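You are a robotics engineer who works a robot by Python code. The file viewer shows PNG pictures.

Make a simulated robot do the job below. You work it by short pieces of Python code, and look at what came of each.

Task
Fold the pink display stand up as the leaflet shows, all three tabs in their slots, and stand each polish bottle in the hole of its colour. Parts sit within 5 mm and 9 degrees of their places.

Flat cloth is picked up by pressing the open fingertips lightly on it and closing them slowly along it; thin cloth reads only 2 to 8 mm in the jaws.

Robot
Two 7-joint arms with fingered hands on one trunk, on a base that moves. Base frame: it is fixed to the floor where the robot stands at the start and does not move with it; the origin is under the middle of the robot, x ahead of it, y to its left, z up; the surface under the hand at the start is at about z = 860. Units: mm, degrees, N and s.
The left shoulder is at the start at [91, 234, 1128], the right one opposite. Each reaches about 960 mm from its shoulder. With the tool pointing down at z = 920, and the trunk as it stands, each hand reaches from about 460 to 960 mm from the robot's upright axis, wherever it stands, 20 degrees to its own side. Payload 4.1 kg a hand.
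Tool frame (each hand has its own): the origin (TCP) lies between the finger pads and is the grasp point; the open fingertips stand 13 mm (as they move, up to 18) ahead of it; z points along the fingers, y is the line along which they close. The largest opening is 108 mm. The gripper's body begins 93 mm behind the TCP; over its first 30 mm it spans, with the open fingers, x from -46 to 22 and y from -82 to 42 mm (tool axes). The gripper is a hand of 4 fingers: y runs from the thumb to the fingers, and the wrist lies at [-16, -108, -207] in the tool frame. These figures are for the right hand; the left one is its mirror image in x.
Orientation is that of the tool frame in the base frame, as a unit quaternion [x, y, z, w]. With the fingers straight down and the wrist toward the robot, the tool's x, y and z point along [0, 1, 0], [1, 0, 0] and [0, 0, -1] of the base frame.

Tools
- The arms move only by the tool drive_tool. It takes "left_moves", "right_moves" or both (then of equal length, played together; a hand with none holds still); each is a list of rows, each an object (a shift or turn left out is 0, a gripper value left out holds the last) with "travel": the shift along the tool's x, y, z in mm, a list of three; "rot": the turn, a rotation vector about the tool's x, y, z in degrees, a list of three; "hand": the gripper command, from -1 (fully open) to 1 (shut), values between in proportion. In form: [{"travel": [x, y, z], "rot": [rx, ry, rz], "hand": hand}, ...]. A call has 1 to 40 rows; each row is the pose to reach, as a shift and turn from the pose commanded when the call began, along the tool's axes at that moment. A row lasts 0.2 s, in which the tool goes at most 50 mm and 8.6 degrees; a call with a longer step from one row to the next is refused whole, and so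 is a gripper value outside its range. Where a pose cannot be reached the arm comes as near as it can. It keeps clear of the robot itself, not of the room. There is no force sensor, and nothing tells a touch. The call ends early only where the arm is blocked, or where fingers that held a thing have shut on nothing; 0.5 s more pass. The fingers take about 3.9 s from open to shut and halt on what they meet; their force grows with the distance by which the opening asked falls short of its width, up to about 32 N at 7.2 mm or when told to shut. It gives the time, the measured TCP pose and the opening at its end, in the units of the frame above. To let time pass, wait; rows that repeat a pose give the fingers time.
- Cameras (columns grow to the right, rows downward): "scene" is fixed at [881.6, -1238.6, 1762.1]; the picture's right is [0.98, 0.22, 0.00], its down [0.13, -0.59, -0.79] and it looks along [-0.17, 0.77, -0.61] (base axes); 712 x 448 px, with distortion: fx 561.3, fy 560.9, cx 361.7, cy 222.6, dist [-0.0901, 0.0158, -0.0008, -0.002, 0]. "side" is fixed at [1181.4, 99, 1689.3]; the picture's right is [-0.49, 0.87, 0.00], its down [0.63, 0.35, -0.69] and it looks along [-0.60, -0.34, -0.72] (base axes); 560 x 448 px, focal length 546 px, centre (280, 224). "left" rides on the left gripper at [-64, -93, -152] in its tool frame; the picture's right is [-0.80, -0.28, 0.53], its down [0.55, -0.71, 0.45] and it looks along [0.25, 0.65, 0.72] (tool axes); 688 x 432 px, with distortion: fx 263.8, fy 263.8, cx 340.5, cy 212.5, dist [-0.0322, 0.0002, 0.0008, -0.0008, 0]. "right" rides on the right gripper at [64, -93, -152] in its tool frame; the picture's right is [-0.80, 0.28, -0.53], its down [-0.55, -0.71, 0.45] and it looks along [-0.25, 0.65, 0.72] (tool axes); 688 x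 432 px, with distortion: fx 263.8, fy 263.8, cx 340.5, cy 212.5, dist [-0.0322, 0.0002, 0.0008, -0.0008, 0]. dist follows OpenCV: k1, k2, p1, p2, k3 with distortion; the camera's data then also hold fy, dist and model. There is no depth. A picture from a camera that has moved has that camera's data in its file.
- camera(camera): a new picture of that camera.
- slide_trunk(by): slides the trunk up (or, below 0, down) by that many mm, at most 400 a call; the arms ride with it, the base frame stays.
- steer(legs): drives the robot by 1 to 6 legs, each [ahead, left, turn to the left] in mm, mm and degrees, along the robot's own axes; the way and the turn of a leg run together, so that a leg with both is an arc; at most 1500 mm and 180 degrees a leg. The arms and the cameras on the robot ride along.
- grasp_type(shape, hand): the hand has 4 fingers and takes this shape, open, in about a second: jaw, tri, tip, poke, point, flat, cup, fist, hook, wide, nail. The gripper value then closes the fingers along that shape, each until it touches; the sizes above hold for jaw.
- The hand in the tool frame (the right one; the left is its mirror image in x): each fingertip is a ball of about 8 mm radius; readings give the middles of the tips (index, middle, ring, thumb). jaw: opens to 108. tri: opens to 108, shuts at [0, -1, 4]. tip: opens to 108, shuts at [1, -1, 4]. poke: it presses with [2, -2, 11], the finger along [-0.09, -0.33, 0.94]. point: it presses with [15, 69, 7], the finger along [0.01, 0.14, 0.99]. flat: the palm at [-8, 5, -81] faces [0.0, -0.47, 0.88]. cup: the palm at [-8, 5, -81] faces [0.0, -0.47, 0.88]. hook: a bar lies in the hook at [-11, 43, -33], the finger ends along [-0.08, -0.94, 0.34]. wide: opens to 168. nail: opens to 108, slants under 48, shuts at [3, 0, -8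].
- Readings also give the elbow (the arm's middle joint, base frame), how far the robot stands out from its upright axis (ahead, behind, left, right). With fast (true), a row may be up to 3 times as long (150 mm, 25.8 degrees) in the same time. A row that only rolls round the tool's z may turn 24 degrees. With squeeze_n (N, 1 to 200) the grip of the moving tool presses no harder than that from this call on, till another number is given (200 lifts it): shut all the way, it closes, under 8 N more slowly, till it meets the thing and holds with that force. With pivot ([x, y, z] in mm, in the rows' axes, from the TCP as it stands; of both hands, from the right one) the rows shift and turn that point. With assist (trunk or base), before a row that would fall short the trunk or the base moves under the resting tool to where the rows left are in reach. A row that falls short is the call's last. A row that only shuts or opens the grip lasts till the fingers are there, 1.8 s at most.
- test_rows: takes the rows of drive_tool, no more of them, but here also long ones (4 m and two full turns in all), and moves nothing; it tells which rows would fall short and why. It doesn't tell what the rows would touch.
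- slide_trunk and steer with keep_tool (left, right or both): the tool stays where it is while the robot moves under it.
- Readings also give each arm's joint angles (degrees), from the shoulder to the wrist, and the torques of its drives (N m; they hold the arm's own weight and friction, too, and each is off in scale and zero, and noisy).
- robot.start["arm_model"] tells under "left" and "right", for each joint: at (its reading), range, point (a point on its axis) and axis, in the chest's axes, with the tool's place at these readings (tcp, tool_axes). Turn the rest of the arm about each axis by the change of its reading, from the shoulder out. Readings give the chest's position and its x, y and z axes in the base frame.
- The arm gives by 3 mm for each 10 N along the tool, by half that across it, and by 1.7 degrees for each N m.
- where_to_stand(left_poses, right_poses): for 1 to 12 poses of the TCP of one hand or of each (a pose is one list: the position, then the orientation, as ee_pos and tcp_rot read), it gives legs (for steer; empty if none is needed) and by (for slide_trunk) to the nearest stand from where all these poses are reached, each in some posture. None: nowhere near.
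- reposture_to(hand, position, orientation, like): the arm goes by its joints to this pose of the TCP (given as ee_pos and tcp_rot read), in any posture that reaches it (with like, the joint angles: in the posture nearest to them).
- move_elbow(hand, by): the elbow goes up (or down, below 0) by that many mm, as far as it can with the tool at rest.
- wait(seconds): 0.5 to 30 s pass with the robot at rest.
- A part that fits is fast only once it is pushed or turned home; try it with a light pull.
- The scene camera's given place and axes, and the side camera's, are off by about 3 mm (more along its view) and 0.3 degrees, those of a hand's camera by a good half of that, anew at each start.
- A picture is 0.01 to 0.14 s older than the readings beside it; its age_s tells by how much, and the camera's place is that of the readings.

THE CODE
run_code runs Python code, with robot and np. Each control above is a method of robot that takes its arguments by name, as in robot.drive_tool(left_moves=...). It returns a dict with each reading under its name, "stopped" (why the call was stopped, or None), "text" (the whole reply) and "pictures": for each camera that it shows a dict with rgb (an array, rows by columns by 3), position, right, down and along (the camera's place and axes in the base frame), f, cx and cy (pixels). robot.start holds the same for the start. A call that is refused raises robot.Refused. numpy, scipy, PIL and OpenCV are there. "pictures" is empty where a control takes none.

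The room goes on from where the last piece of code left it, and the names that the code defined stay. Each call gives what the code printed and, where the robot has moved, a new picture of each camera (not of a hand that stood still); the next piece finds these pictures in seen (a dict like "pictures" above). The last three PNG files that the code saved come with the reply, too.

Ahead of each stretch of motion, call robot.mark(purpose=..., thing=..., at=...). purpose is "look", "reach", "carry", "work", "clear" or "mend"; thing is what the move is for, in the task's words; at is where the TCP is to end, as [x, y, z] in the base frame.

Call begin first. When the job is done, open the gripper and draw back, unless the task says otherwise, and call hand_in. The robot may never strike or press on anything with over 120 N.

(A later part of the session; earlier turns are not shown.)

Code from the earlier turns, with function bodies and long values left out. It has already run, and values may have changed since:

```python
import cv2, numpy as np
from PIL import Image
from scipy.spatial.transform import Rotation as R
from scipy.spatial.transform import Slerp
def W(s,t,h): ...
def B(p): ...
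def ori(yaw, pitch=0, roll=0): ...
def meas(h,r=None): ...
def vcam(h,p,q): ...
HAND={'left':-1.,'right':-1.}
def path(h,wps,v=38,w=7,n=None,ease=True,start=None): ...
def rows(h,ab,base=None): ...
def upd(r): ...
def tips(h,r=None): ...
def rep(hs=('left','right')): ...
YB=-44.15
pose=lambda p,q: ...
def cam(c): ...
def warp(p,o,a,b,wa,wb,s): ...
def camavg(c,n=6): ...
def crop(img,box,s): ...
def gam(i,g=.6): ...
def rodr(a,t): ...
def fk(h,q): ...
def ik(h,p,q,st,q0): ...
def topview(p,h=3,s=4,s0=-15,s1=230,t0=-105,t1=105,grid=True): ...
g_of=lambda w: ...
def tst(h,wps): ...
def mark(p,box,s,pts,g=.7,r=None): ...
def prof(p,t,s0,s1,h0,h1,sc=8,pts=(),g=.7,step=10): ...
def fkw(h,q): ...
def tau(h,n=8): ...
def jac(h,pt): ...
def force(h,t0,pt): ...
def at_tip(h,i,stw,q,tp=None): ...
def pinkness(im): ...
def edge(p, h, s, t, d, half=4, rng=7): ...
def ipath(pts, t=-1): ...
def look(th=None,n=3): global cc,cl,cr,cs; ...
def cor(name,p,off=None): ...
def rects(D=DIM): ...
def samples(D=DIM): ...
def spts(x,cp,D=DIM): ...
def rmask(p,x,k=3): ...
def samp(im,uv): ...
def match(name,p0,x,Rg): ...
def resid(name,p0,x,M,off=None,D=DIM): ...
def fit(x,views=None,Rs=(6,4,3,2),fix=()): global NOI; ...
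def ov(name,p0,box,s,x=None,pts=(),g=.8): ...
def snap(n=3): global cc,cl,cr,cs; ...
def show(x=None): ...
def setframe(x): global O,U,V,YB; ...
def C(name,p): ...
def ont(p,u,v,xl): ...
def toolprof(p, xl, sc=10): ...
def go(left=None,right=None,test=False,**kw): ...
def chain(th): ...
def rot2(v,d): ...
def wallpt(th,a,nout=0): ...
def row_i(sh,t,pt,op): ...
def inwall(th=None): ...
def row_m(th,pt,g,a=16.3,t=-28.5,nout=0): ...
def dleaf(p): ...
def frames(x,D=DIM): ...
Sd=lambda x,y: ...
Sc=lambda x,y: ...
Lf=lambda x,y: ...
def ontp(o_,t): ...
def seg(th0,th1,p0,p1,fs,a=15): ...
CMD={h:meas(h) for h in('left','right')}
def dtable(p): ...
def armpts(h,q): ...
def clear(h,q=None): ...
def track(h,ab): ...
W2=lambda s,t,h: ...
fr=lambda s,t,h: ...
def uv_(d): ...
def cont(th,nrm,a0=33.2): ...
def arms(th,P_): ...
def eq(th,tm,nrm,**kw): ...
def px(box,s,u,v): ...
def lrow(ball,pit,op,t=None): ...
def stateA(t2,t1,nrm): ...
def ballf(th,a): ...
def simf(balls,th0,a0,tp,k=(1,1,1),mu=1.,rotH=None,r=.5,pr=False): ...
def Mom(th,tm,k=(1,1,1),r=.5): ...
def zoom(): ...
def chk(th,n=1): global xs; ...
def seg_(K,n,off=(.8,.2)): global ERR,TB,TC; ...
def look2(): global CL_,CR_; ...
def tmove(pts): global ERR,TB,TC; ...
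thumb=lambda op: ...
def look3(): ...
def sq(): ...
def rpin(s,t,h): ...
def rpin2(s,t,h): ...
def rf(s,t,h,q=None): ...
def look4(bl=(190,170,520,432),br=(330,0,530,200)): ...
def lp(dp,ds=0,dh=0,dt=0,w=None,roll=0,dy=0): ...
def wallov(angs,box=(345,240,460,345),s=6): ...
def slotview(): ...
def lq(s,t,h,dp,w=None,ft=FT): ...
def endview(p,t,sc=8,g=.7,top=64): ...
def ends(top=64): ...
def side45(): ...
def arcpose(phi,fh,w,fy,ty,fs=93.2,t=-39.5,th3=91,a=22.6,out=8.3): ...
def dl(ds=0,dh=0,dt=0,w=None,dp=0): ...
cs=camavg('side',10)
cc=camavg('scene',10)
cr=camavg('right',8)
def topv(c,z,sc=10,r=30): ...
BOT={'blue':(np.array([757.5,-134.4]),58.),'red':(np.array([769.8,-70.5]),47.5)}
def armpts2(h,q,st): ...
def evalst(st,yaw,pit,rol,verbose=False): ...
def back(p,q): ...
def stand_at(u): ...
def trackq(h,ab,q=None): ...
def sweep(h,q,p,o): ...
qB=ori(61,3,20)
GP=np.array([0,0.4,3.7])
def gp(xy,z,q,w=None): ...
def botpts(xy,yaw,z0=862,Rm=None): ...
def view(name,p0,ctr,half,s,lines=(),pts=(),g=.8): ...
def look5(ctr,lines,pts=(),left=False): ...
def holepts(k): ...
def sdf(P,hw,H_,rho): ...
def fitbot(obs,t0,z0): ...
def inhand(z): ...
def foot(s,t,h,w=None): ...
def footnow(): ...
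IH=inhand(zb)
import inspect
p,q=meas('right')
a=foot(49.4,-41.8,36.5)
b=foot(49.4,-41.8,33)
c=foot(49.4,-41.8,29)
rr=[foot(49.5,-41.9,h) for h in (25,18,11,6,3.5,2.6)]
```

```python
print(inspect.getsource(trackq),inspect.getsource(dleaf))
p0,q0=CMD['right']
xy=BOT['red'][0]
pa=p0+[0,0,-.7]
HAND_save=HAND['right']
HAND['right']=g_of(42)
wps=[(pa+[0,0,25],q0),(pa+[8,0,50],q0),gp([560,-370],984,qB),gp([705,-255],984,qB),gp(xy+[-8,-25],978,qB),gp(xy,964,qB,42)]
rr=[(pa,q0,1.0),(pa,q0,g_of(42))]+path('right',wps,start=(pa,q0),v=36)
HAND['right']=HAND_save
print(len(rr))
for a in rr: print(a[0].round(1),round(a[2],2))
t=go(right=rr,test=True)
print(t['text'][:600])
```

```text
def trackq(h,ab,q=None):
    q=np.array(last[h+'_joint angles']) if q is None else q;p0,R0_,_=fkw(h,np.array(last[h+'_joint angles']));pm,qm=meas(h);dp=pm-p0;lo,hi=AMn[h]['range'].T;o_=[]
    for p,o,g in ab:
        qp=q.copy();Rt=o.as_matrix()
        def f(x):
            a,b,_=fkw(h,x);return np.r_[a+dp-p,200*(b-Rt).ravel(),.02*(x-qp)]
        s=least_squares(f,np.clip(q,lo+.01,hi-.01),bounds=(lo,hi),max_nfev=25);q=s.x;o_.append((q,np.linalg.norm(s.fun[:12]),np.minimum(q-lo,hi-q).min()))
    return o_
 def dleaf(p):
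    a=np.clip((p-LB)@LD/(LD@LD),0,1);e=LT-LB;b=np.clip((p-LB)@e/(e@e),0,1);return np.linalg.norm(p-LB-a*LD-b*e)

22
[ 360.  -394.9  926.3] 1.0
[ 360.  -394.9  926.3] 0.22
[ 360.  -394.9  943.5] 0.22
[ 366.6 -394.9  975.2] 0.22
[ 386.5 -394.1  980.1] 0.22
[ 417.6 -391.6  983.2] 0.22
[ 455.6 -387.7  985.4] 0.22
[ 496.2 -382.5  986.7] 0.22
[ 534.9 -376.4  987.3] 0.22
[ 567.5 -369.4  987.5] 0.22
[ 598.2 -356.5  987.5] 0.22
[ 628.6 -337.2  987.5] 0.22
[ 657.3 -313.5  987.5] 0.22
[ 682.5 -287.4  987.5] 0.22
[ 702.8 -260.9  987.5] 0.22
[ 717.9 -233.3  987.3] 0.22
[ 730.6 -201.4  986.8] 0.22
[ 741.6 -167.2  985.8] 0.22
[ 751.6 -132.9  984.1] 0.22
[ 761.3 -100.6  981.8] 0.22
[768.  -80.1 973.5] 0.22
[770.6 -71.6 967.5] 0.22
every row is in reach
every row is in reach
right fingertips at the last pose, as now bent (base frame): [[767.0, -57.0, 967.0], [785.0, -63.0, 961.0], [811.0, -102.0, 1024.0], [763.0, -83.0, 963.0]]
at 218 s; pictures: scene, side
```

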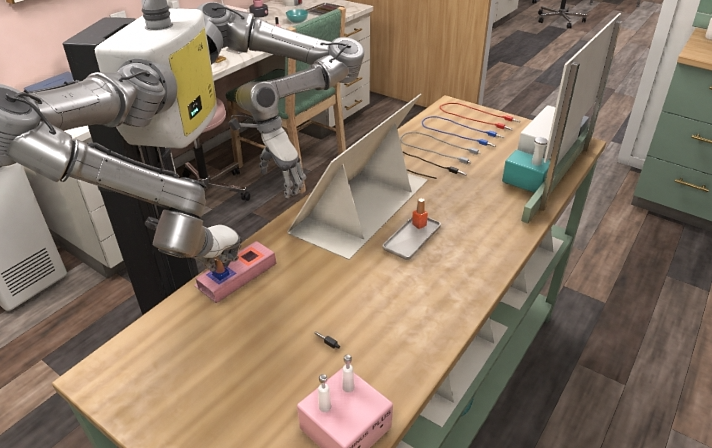

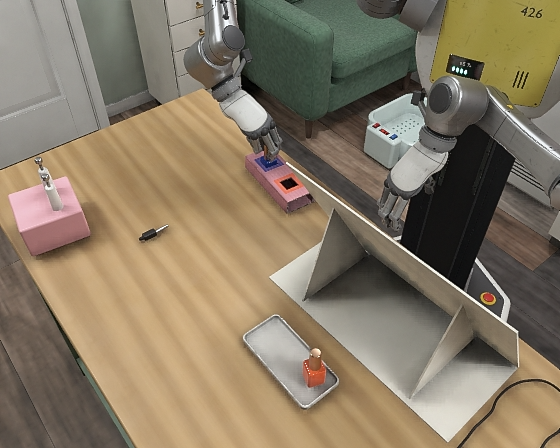

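```python
tq=trackq('right',rr)
for (q,e,m),a in list(zip(tq,rr))[8:]:
    o=fkw('right',q)[2]
    P=np.array(o)
    el=P[3];wr=P[5]
    d=min(dleaf(el+(wr-el)*u) for u in np.linspace(0,1,21))
    d2=min(dleaf(wr+(a[0]-wr)*u) for u in np.linspace(0,1,21))
    cam=a[0]+a[1].apply([64,-93,-152])
    print(a[0].round(),el.round(),wr.round(),round(d),round(d2),round(dleaf(cam)),round(e,1),round(m,1))
```

```text
[ 535. -376.  987.] [ 260. -606. 1331.] [ 550. -519. 1173.] 301 176 261 0.0 20.9
[ 567. -369.  987.] [ 288. -598. 1321.] [ 583. -513. 1172.] 293 172 242 0.0 20.9
[ 598. -357.  987.] [ 315. -588. 1312.] [ 614. -500. 1172.] 281 168 222 0.0 21.6
[ 629. -337.  987.] [ 343. -573. 1304.] [ 644. -481. 1172.] 268 165 199 0.0 22.6
[ 657. -314.  987.] [ 370. -556. 1297.] [ 673. -457. 1172.] 253 164 176 0.0 23.7
[ 683. -287.  987.] [ 395. -537. 1291.] [ 698. -431. 1172.] 240 167 155 0.0 24.7
[ 703. -261.  987.] [ 416. -518. 1286.] [ 718. -405. 1172.] 225 167 138 0.0 25.6
[ 718. -233.  987.] [ 434. -500. 1283.] [ 734. -377. 1172.] 210 167 123 0.0 26.5
[ 731. -201.  987.] [ 451. -479. 1280.] [ 746. -345. 1172.] 192 167 110 0.0 27.6
[ 742. -167.  986.] [ 467. -457. 1278.] [ 757. -311. 1171.] 174 166 105 0.0 28.6
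[ 752. -133.  984.] [ 482. -433. 1275.] [ 767. -277. 1169.] 157 165 103 0.0 29.6
[ 761. -101.  982.] [ 495. -407. 1271.] [ 777. -245. 1167.] 143 164 101 0.0 30.3
[768. -80. 973.] [ 503. -389. 1264.] [ 784. -224. 1158.] 131 166 99 0.0 30.8
[771. -72. 967.] [ 506. -381. 1260.] [ 786. -216. 1152.] 125 167 99 0.0 31.1
at 218 s; pictures: none, as the robot has not moved
```

```python
robot.mark(purpose='clear',thing='blue polish bottle',at=list(pa+[0,0,45]))
r=go(right=[(pa,q0,1.0),(pa,q0,g_of(42)),(pa+[0,0,8],q0,g_of(42)),(pa+[0,0,26],q0,g_of(42)),(pa+[2,0,45],q0,g_of(42))])
if r['ok']:
    wps=[(pa+[50,3,56],q0),gp([560,-370],984,qB),gp([705,-255],984,qB),gp(xy+[-8,-25],978,qB),gp(xy,964,qB,42)]
    rr=path('right',wps,v=36)
    robot.mark(purpose='reach',thing='red polish bottle',at=list(gp(xy,928,qB)[0]))
    r=go(right=rr)
snap(3)
look5(np.r_[xy,910],botpts(xy,BOT['red'][1],864))
```

```text
clock 220.3 stopped None
right pos [ 360.  -394.7  971. ] B [ 50.45 -43.34 111.  ] err [-1.85 -0.84 -0.3 ] rot err [ 0.24 -0.2   0.25] open 42.5
  tipsB [[38.4, -15.4, 110.8], [56.8, -13.1, 106.4], [92.4, -50.7, 161.8], [54.1, -71.6, 105.5]]
  tipsT [[9.2, 28.7, 4.0], [-9.8, 29.4, 3.7], [-27.4, -7.9, -59.8], [-2.5, -28.7, 3.6]]
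  q [65.0, 120.1, -92.8, 137.0, 140.6, -39.9, -63.0] tau [4.7, 9.66, 5.79, -0.12, 0.14, -0.01, 0.2] elbow [119.1, -607.1, 1382.2]
clock 224.3 stopped None
right pos [772.4 -70.3 966.4] B [256.52 439.2  106.4 ] err [ 0.92  2.01 -1.05] rot err [ 0.09 -0.22  0.12] open 42.5
  tipsB [[246.7, 468.0, 107.2], [264.7, 468.8, 101.1], [302.5, 428.6, 152.9], [257.5, 410.7, 100.7]]
  tipsT [[9.2, 28.7, 4.0], [-9.8, 29.4, 3.7], [-27.4, -7.9, -59.8], [-2.5, -28.7, 3.6]]
  q [83.8, 45.5, -87.8, 72.2, 134.8, -45.0, -28.6] tau [26.07, 11.22, 9.18, -1.17, -0.26, 0.52, 0.21] elbow [507.2, -381.7, 1267.8]
Traceback (most recent call last):
  File "code172", line 8, in <module>
    snap(3)
    ~~~~^^^
  File "code26", line 24, in snap
    cs=camavg('side',n);cc=camavg('scene',n);cr=camavg('right',n);cl=camavg('left',n)
  File "code7", line 3, in camavg
    ps=[cam(c) for i in range(n)];p=dict(ps[-1]);p['rgb']=np.mean([q['rgb'] for q in ps],0).round().astype(np.uint8);return p
        ~~~^^^
TypeError: 'numpy.ndarray' object is not callable
at 224 s; pictures: scene, right, side
```

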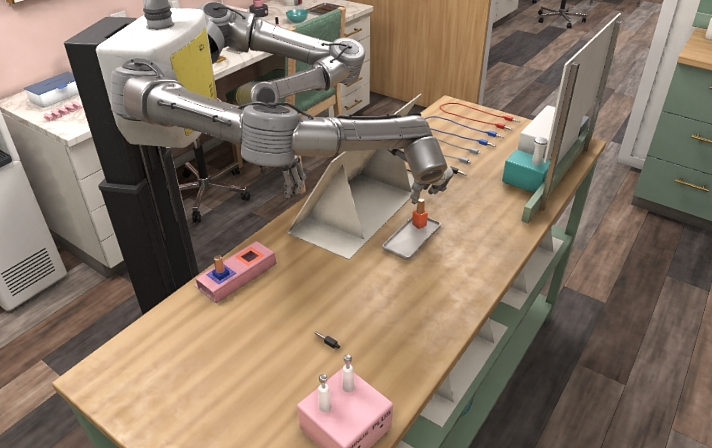

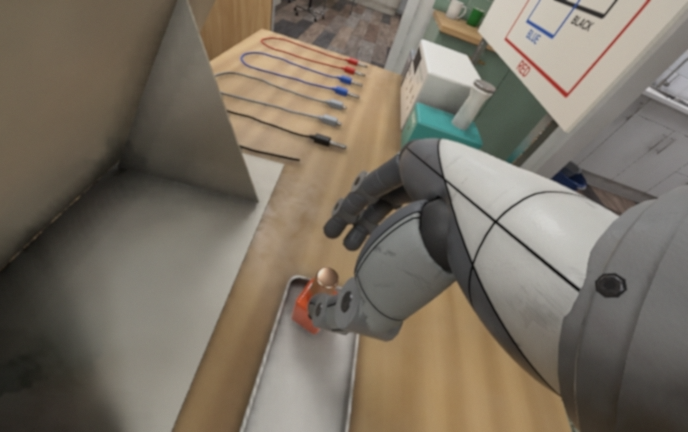

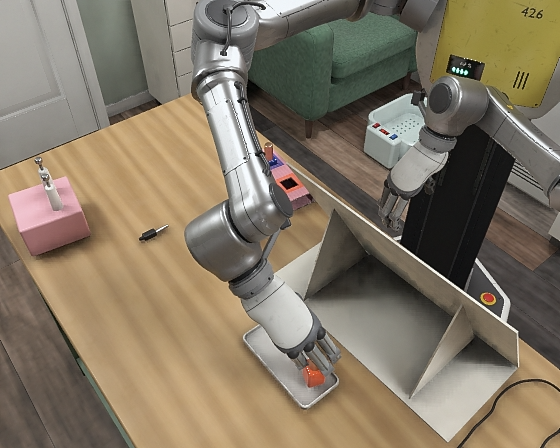

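```python
import linecache,re
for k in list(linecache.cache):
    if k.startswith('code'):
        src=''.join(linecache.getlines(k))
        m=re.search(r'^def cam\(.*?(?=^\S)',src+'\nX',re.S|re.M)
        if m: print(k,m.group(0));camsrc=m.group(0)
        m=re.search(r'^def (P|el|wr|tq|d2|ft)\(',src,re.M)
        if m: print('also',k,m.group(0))
exec(camsrc)
snap(3)
look5(np.r_[xy,910],botpts(xy,BOT['red'][1],864))
```

```text
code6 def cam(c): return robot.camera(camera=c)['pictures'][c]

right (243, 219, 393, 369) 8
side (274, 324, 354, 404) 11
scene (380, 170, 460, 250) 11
at 224 s; pictures: a.png, b.png
```

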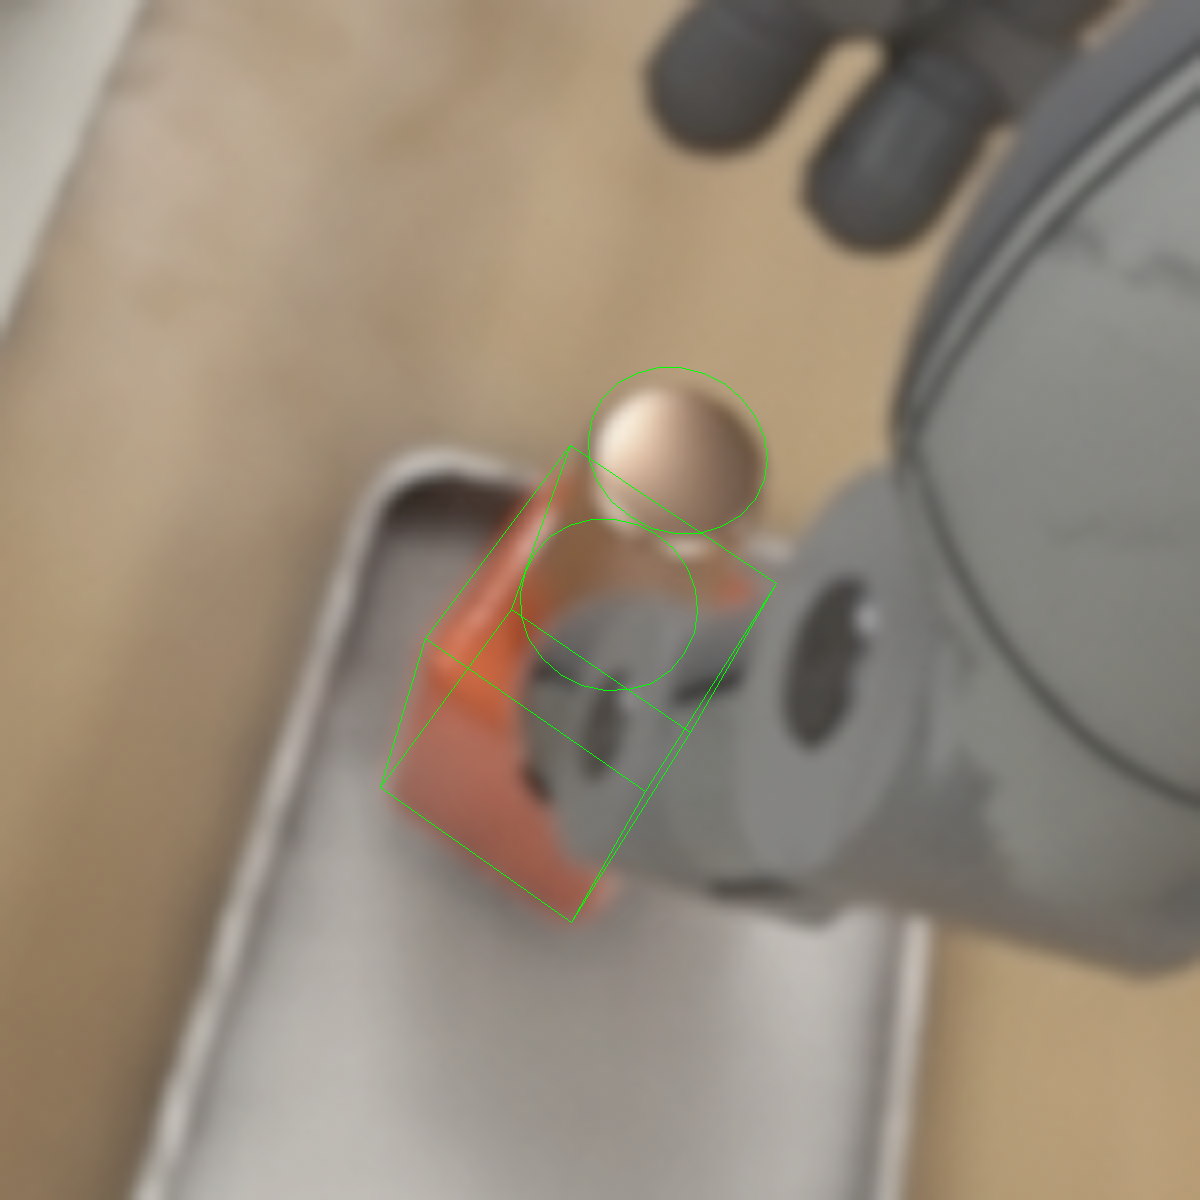

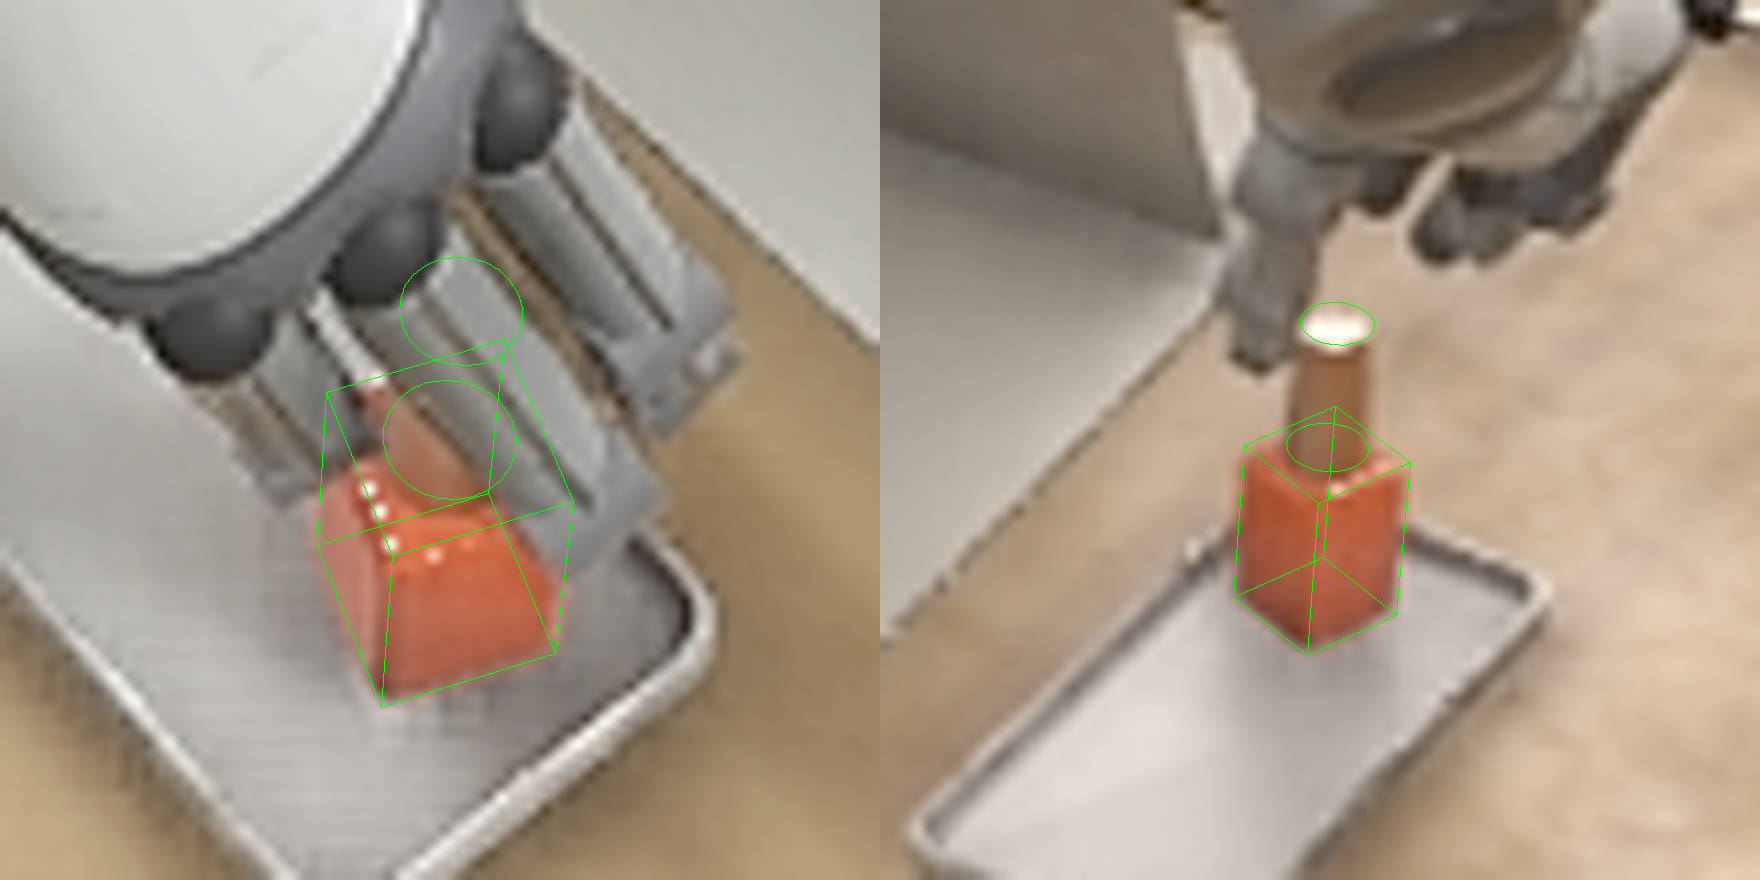

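```python
g1=gp(xy+[-1.2,-1.2],928,qB,34)
rr=path('right',[g1],v=14)
r=go(right=rr)
p,q=meas('right');print('GP now',p+q.apply(GP))
if r['ok'] and np.linalg.norm((p+q.apply(GP))[:2]-xy)<2.5:
    r=go(right=[(g1[0],g1[1],1.0)],squeeze_n=12)
snap(3)
look5(np.r_[xy,910],botpts(xy,BOT['red'][1],864))
```

```text
clock 225.7 stopped None
right pos [768.5 -72.8 929. ] B [254.3  435.13  69.  ] err [-0.82 -0.42 -2.45] rot err [ 0.01 -0.2  -0.04] open 33.3
  tipsB [[245.1, 460.7, 69.6], [262.6, 459.7, 63.6], [299.4, 425.3, 115.5], [255.2, 411.0, 64.0]]
  tipsT [[8.5, 25.5, 3.8], [-10.0, 24.3, 3.5], [-26.6, -7.2, -59.5], [-2.2, -24.4, 3.2]]
  q [80.2, 44.0, -86.8, 70.8, 133.2, -43.7, -30.4] tau [25.9, 11.11, 8.39, -0.72, -0.25, 0.57, 0.24] elbow [508.1, -378.7, 1242.2]
GP now [767.69 -71.68 925.54]
clock 227.4 stopped None
right pos [768.6 -72.8 929.4] B [254.38 435.18  69.4 ] err [-0.73 -0.38 -2.05] rot err [ 0.12 -0.23 -0.02] open 11.8
  tipsB [[244.3, 446.8, 69.0], [262.0, 450.6, 62.1], [301.4, 426.0, 121.6], [253.3, 421.7, 65.8]]
  tipsT [[9.2, 11.5, 4.3], [-9.8, 15.1, 5.1], [-26.5, -6.3, -65.4], [0.0, -13.7, 3.1]]
  q [80.3, 44.0, -86.9, 70.9, 133.2, -43.7, -30.4] tau [25.6, 10.57, 8.85, -0.96, -0.19, 0.5, 0.21] elbow [508.2, -377.5, 1243.4]
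right (252, 198, 402, 348) 8
side (274, 324, 354, 404) 11
scene (380, 170, 460, 250) 11
at 227 s; pictures: scene, right, side, a.png, b.png
```

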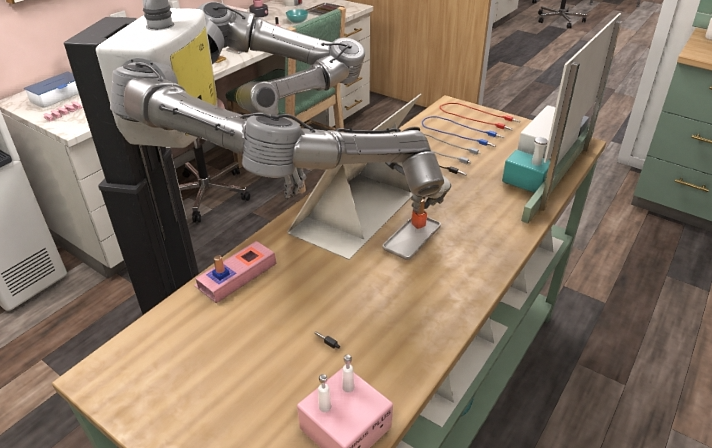

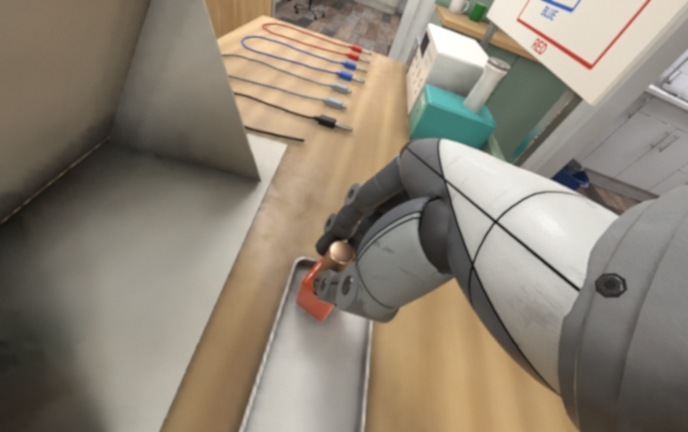

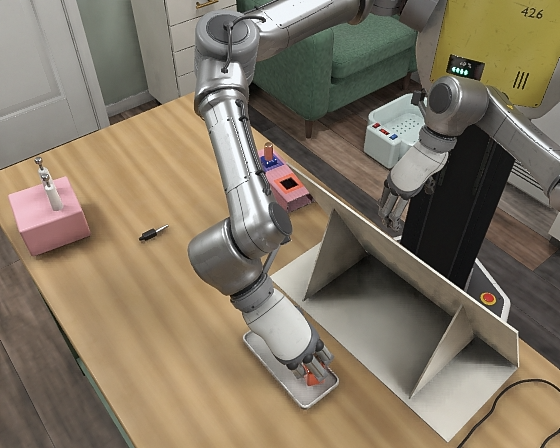

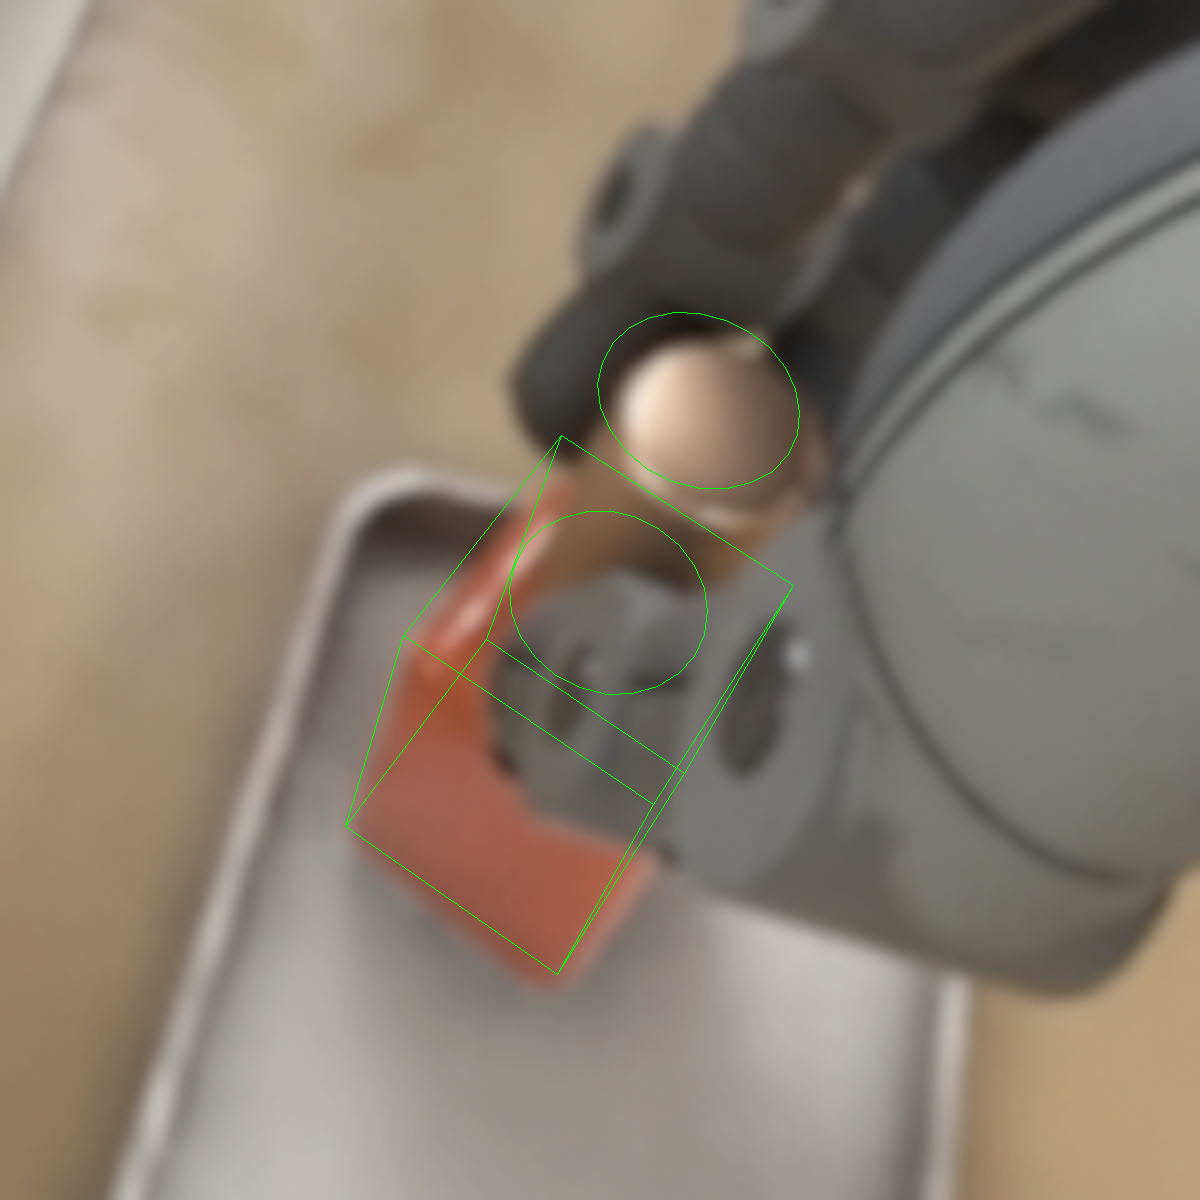

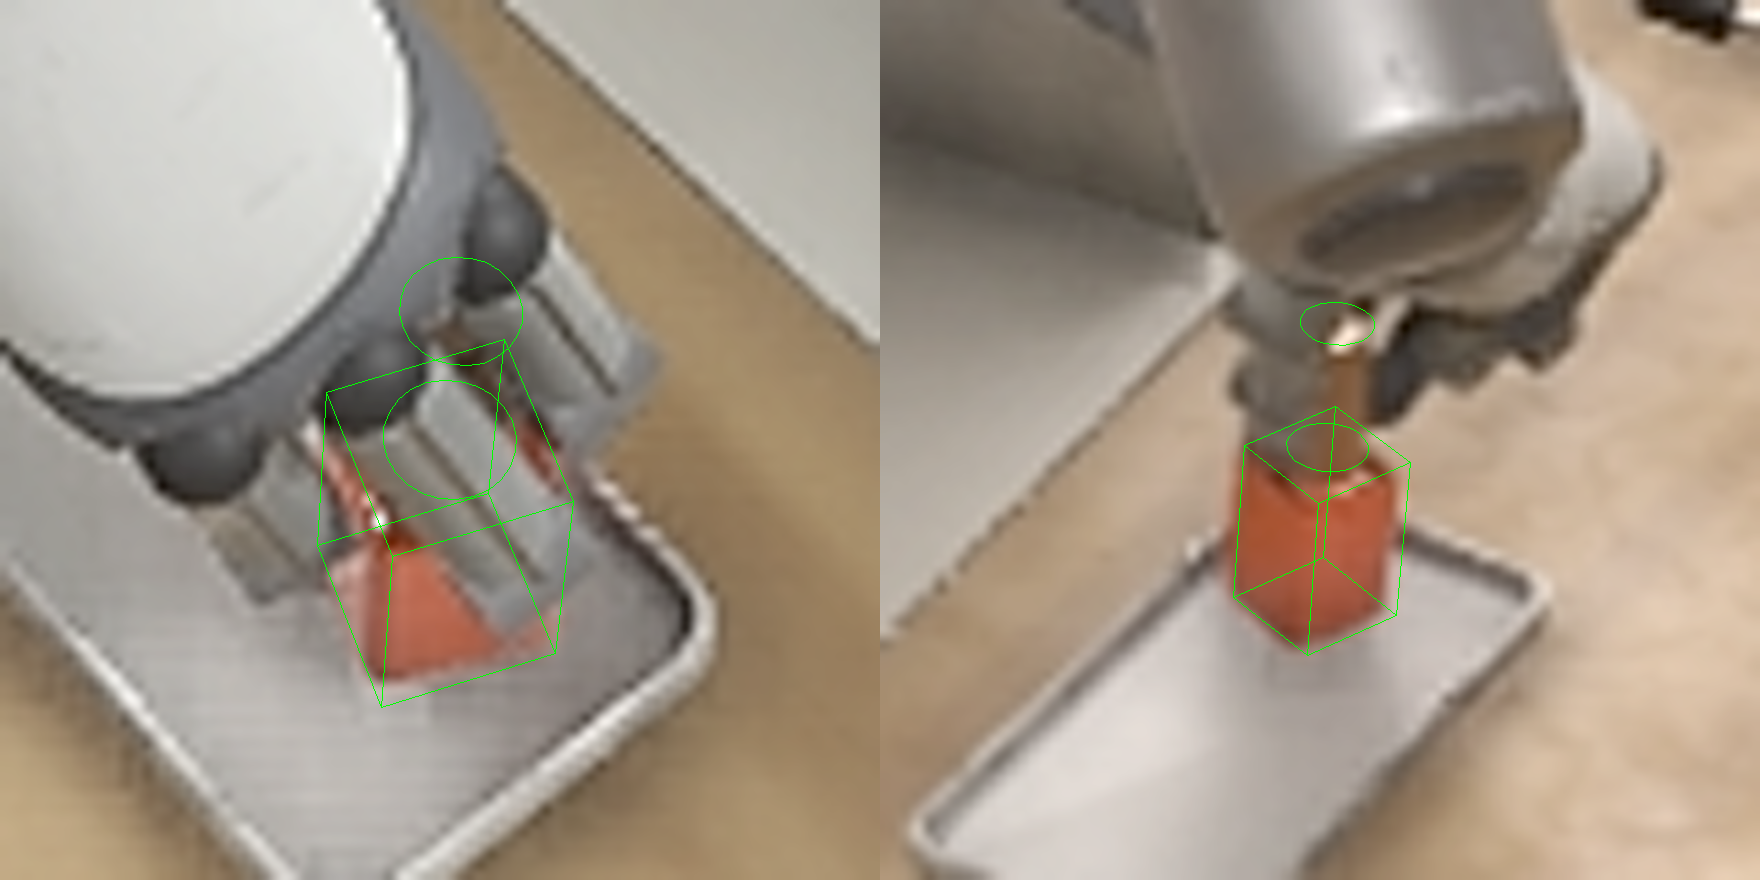

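```python
q2=R.from_euler('z',YB+90-47.5,degrees=True)*qB
qm=Slerp([0,1],R.concatenate([qB,q2]))
hx=W(50.3,42,0)[:2]
wps=[gp(xy+[-1.5,-2],940,qB),gp(xy+[-4,-10],965,qB),gp([705,-255],986,qB),gp([560,-360],986,qm(.4)),gp(hx+[25,-8],984,qm(.95)),gp(hx,974,q2)]
rr=path('right',wps,v=32)
rr+=[(gp(hx,z,q2)[0],q2,1.0) for z in (968,963.5,962)]
for a in rr: print(a[0].round(1),round(a[2],2))
t_=go(right=rr,test=True)
tq=trackq('right',rr+[(gp(hx,926,q2)[0],q2,1.0)]);print([ (a[0].round(),round(a[1],1),round(a[2],1)) for a in tq[-3:]])
```

```text
[769.  -74.1 947.1] 1.0
[766.  -83.8 969.7] 1.0
[ 760.3 -104.1  976.4] 1.0
[ 752.4 -133.   981.5] 1.0
[ 742.4 -166.9  985.3] 1.0
[ 730.8 -201.8  987.8] 1.0
[ 717.8 -233.9  989.1] 1.0
[ 703.6 -259.4  989.5] 1.0
[ 685.3 -283.3  989.5] 1.0
[ 662.2 -307.7  989.5] 1.0
[ 635.7 -330.1  989.5] 1.0
[ 607.4 -348.   989.5] 1.0
[ 578.7 -358.9  989.5] 1.0
[ 550.7 -360.6  989.4] 1.0
[ 521.1 -356.1  989.3] 1.0
[ 490.2 -348.2  989. ] 1.0
[ 459.3 -338.6  988.4] 1.0
[ 429.5 -329.4  987.5] 1.0
[ 410.  -323.4  981.7] 1.0
[ 401.9 -320.7  977.5] 1.0
[ 401.9 -320.7  971.5] 1.0
[ 401.9 -320.7  967. ] 1.0
[ 401.9 -320.7  965.5] 1.0
every row is in reach
[(array([ 68., 104., -88., 135., 137., -43., -51.]), np.float64(0.0), np.float64(9.2)), (array([ 67., 104., -88., 135., 137., -43., -52.]), np.float64(0.0), np.float64(9.3)), (array([ 64., 101., -91., 133., 135., -39., -54.]), np.float64(0.0), np.float64(11.0))]
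at 227 s; pictures: scene, side
```

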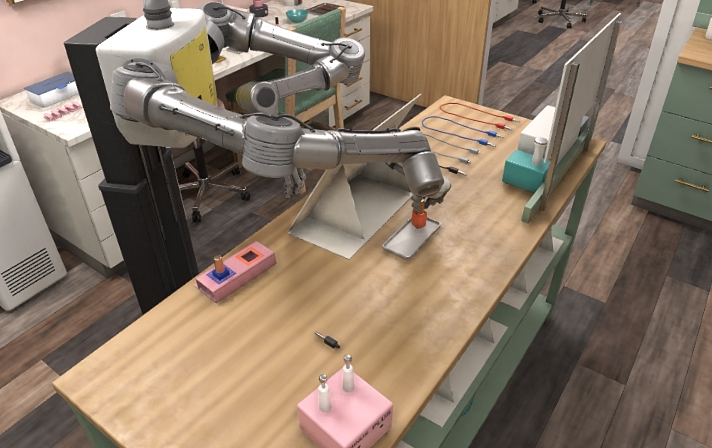

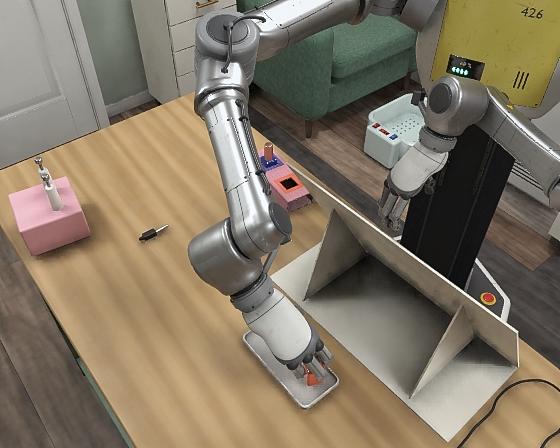

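```python
robot.mark(purpose='carry',thing='red polish bottle',at=list(gp(hx,925,q2)[0]))
rr=[(gp(xy+[-1.3,-1.5],934,qB)[0],qB,1.0)]+rr
r=go(right=rr)
snap(4)
look5(W(48.8,42,45),[])
```

```text
clock 232.7 stopped None
right pos [ 402.  -320.8  964.9] B [ 51.82  41.65 104.9 ] err [ 0.16 -0.08 -0.55] rot err [0.08 0.   0.53] open 12.5
  tipsB [[39.2, 49.2, 105.6], [56.5, 57.0, 98.6], [102.3, 45.3, 162.6], [53.8, 28.2, 101.3]]
  tipsT [[10.0, 10.2, 3.4], [-9.9, 13.6, 3.8], [-27.1, -5.0, -71.6], [0.0, -13.7, 3.1]]
  q [65.0, 104.4, -85.9, 135.2, 135.7, -42.7, -50.1] tau [9.96, 11.18, 6.75, 0.36, 0.01, 0.11, 0.25] elbow [216.1, -616.8, 1346.1]
right (244, 219, 394, 369) 8
side (249, 139, 329, 219) 11
scene (209, 212, 289, 292) 11
at 233 s; pictures: scene, right, side, a.png, b.png
```

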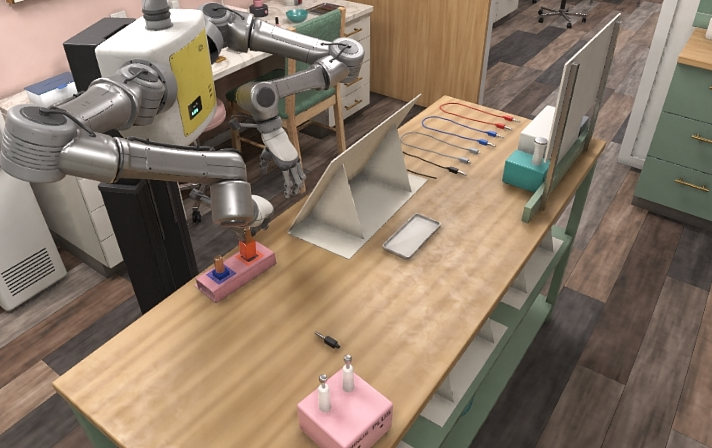

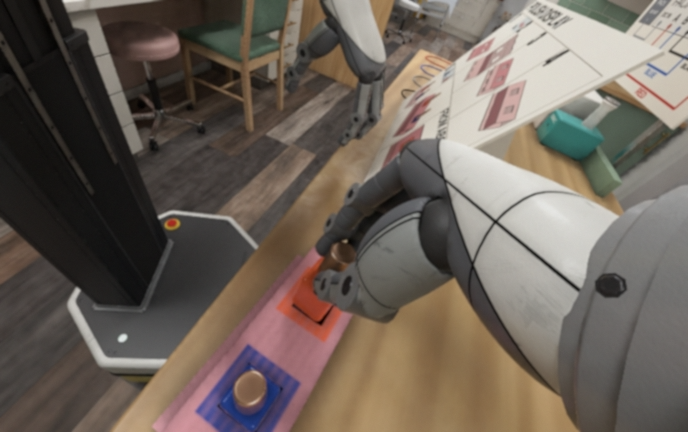

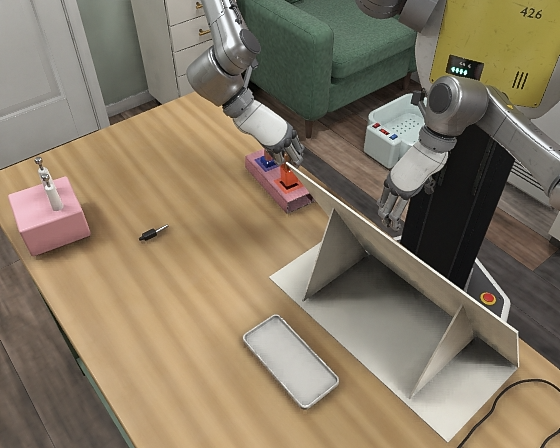

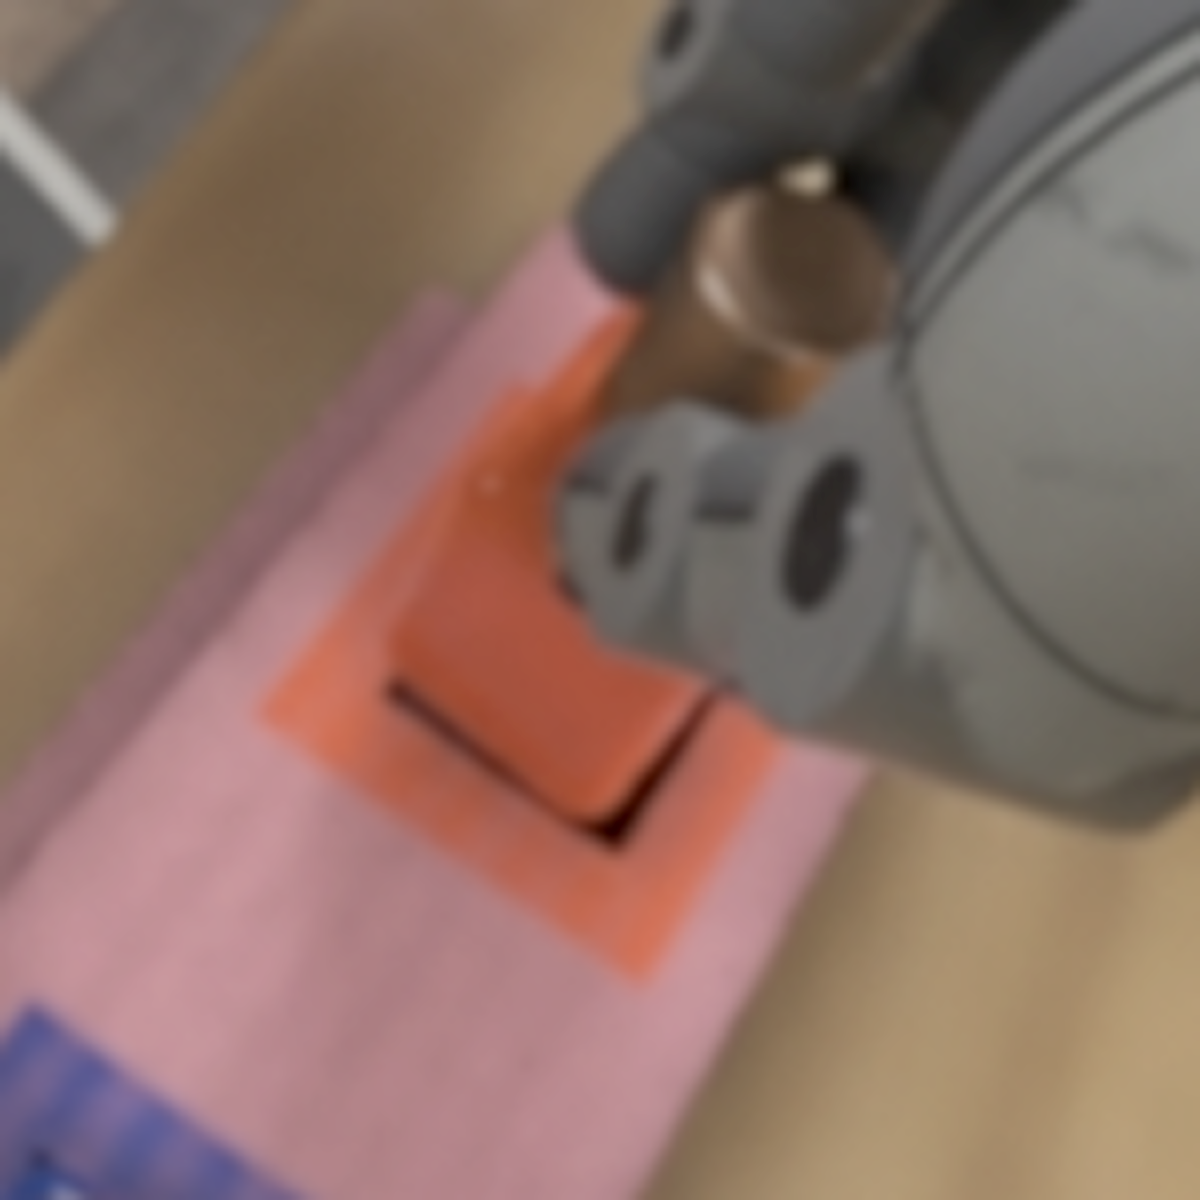

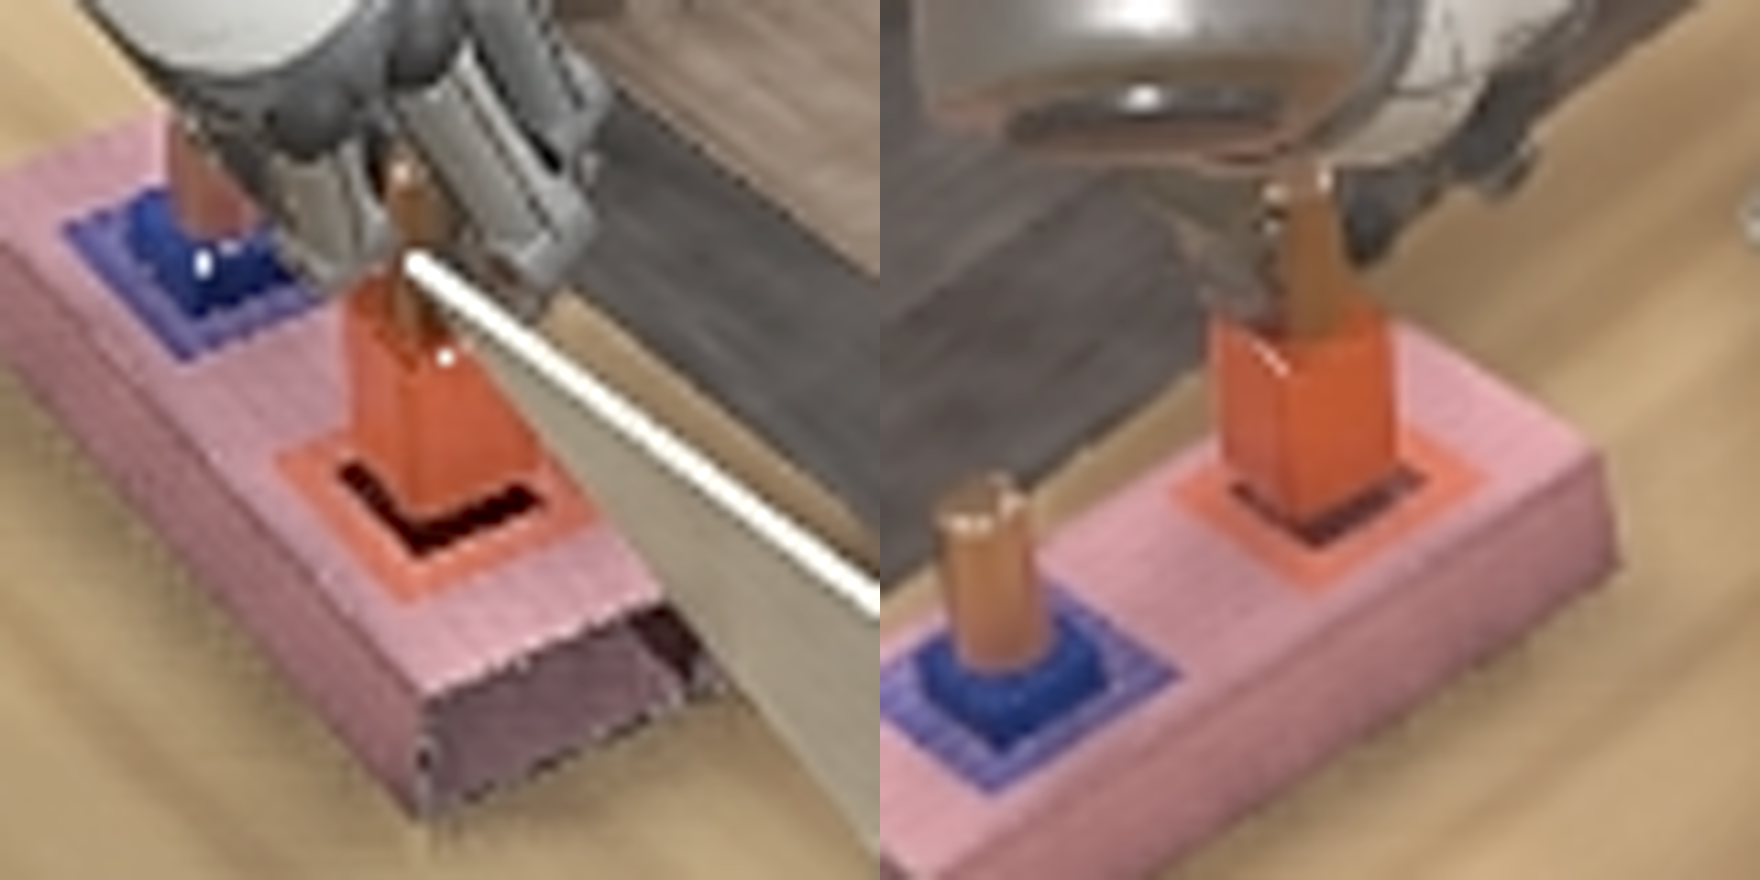

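```python
snap(6)
c_=W(48.8,42,60)
def enh(im,lo=20,hi=235): return np.clip((im.astype(float)-lo)/(hi-lo)*255,0,255).astype(np.uint8)
Image.fromarray(enh(view('right',cr,c_,60,11,g=1))).save('a.png')
Image.fromarray(enh(view('side',cs,c_,25,24,g=1))).save('b.png')
Image.fromarray(enh(view('scene',cc,c_,25,24,g=1))).save('c.png')
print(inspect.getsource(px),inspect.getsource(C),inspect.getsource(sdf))
```

```text
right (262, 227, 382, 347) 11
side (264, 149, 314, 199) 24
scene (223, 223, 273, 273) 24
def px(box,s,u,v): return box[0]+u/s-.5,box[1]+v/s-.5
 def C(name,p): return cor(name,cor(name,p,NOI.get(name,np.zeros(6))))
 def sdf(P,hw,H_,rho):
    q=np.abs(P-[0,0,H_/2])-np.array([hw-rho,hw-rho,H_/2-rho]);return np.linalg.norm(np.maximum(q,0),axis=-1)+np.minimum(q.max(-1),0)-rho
at 233 s; pictures: a.png, b.png, c.png
```

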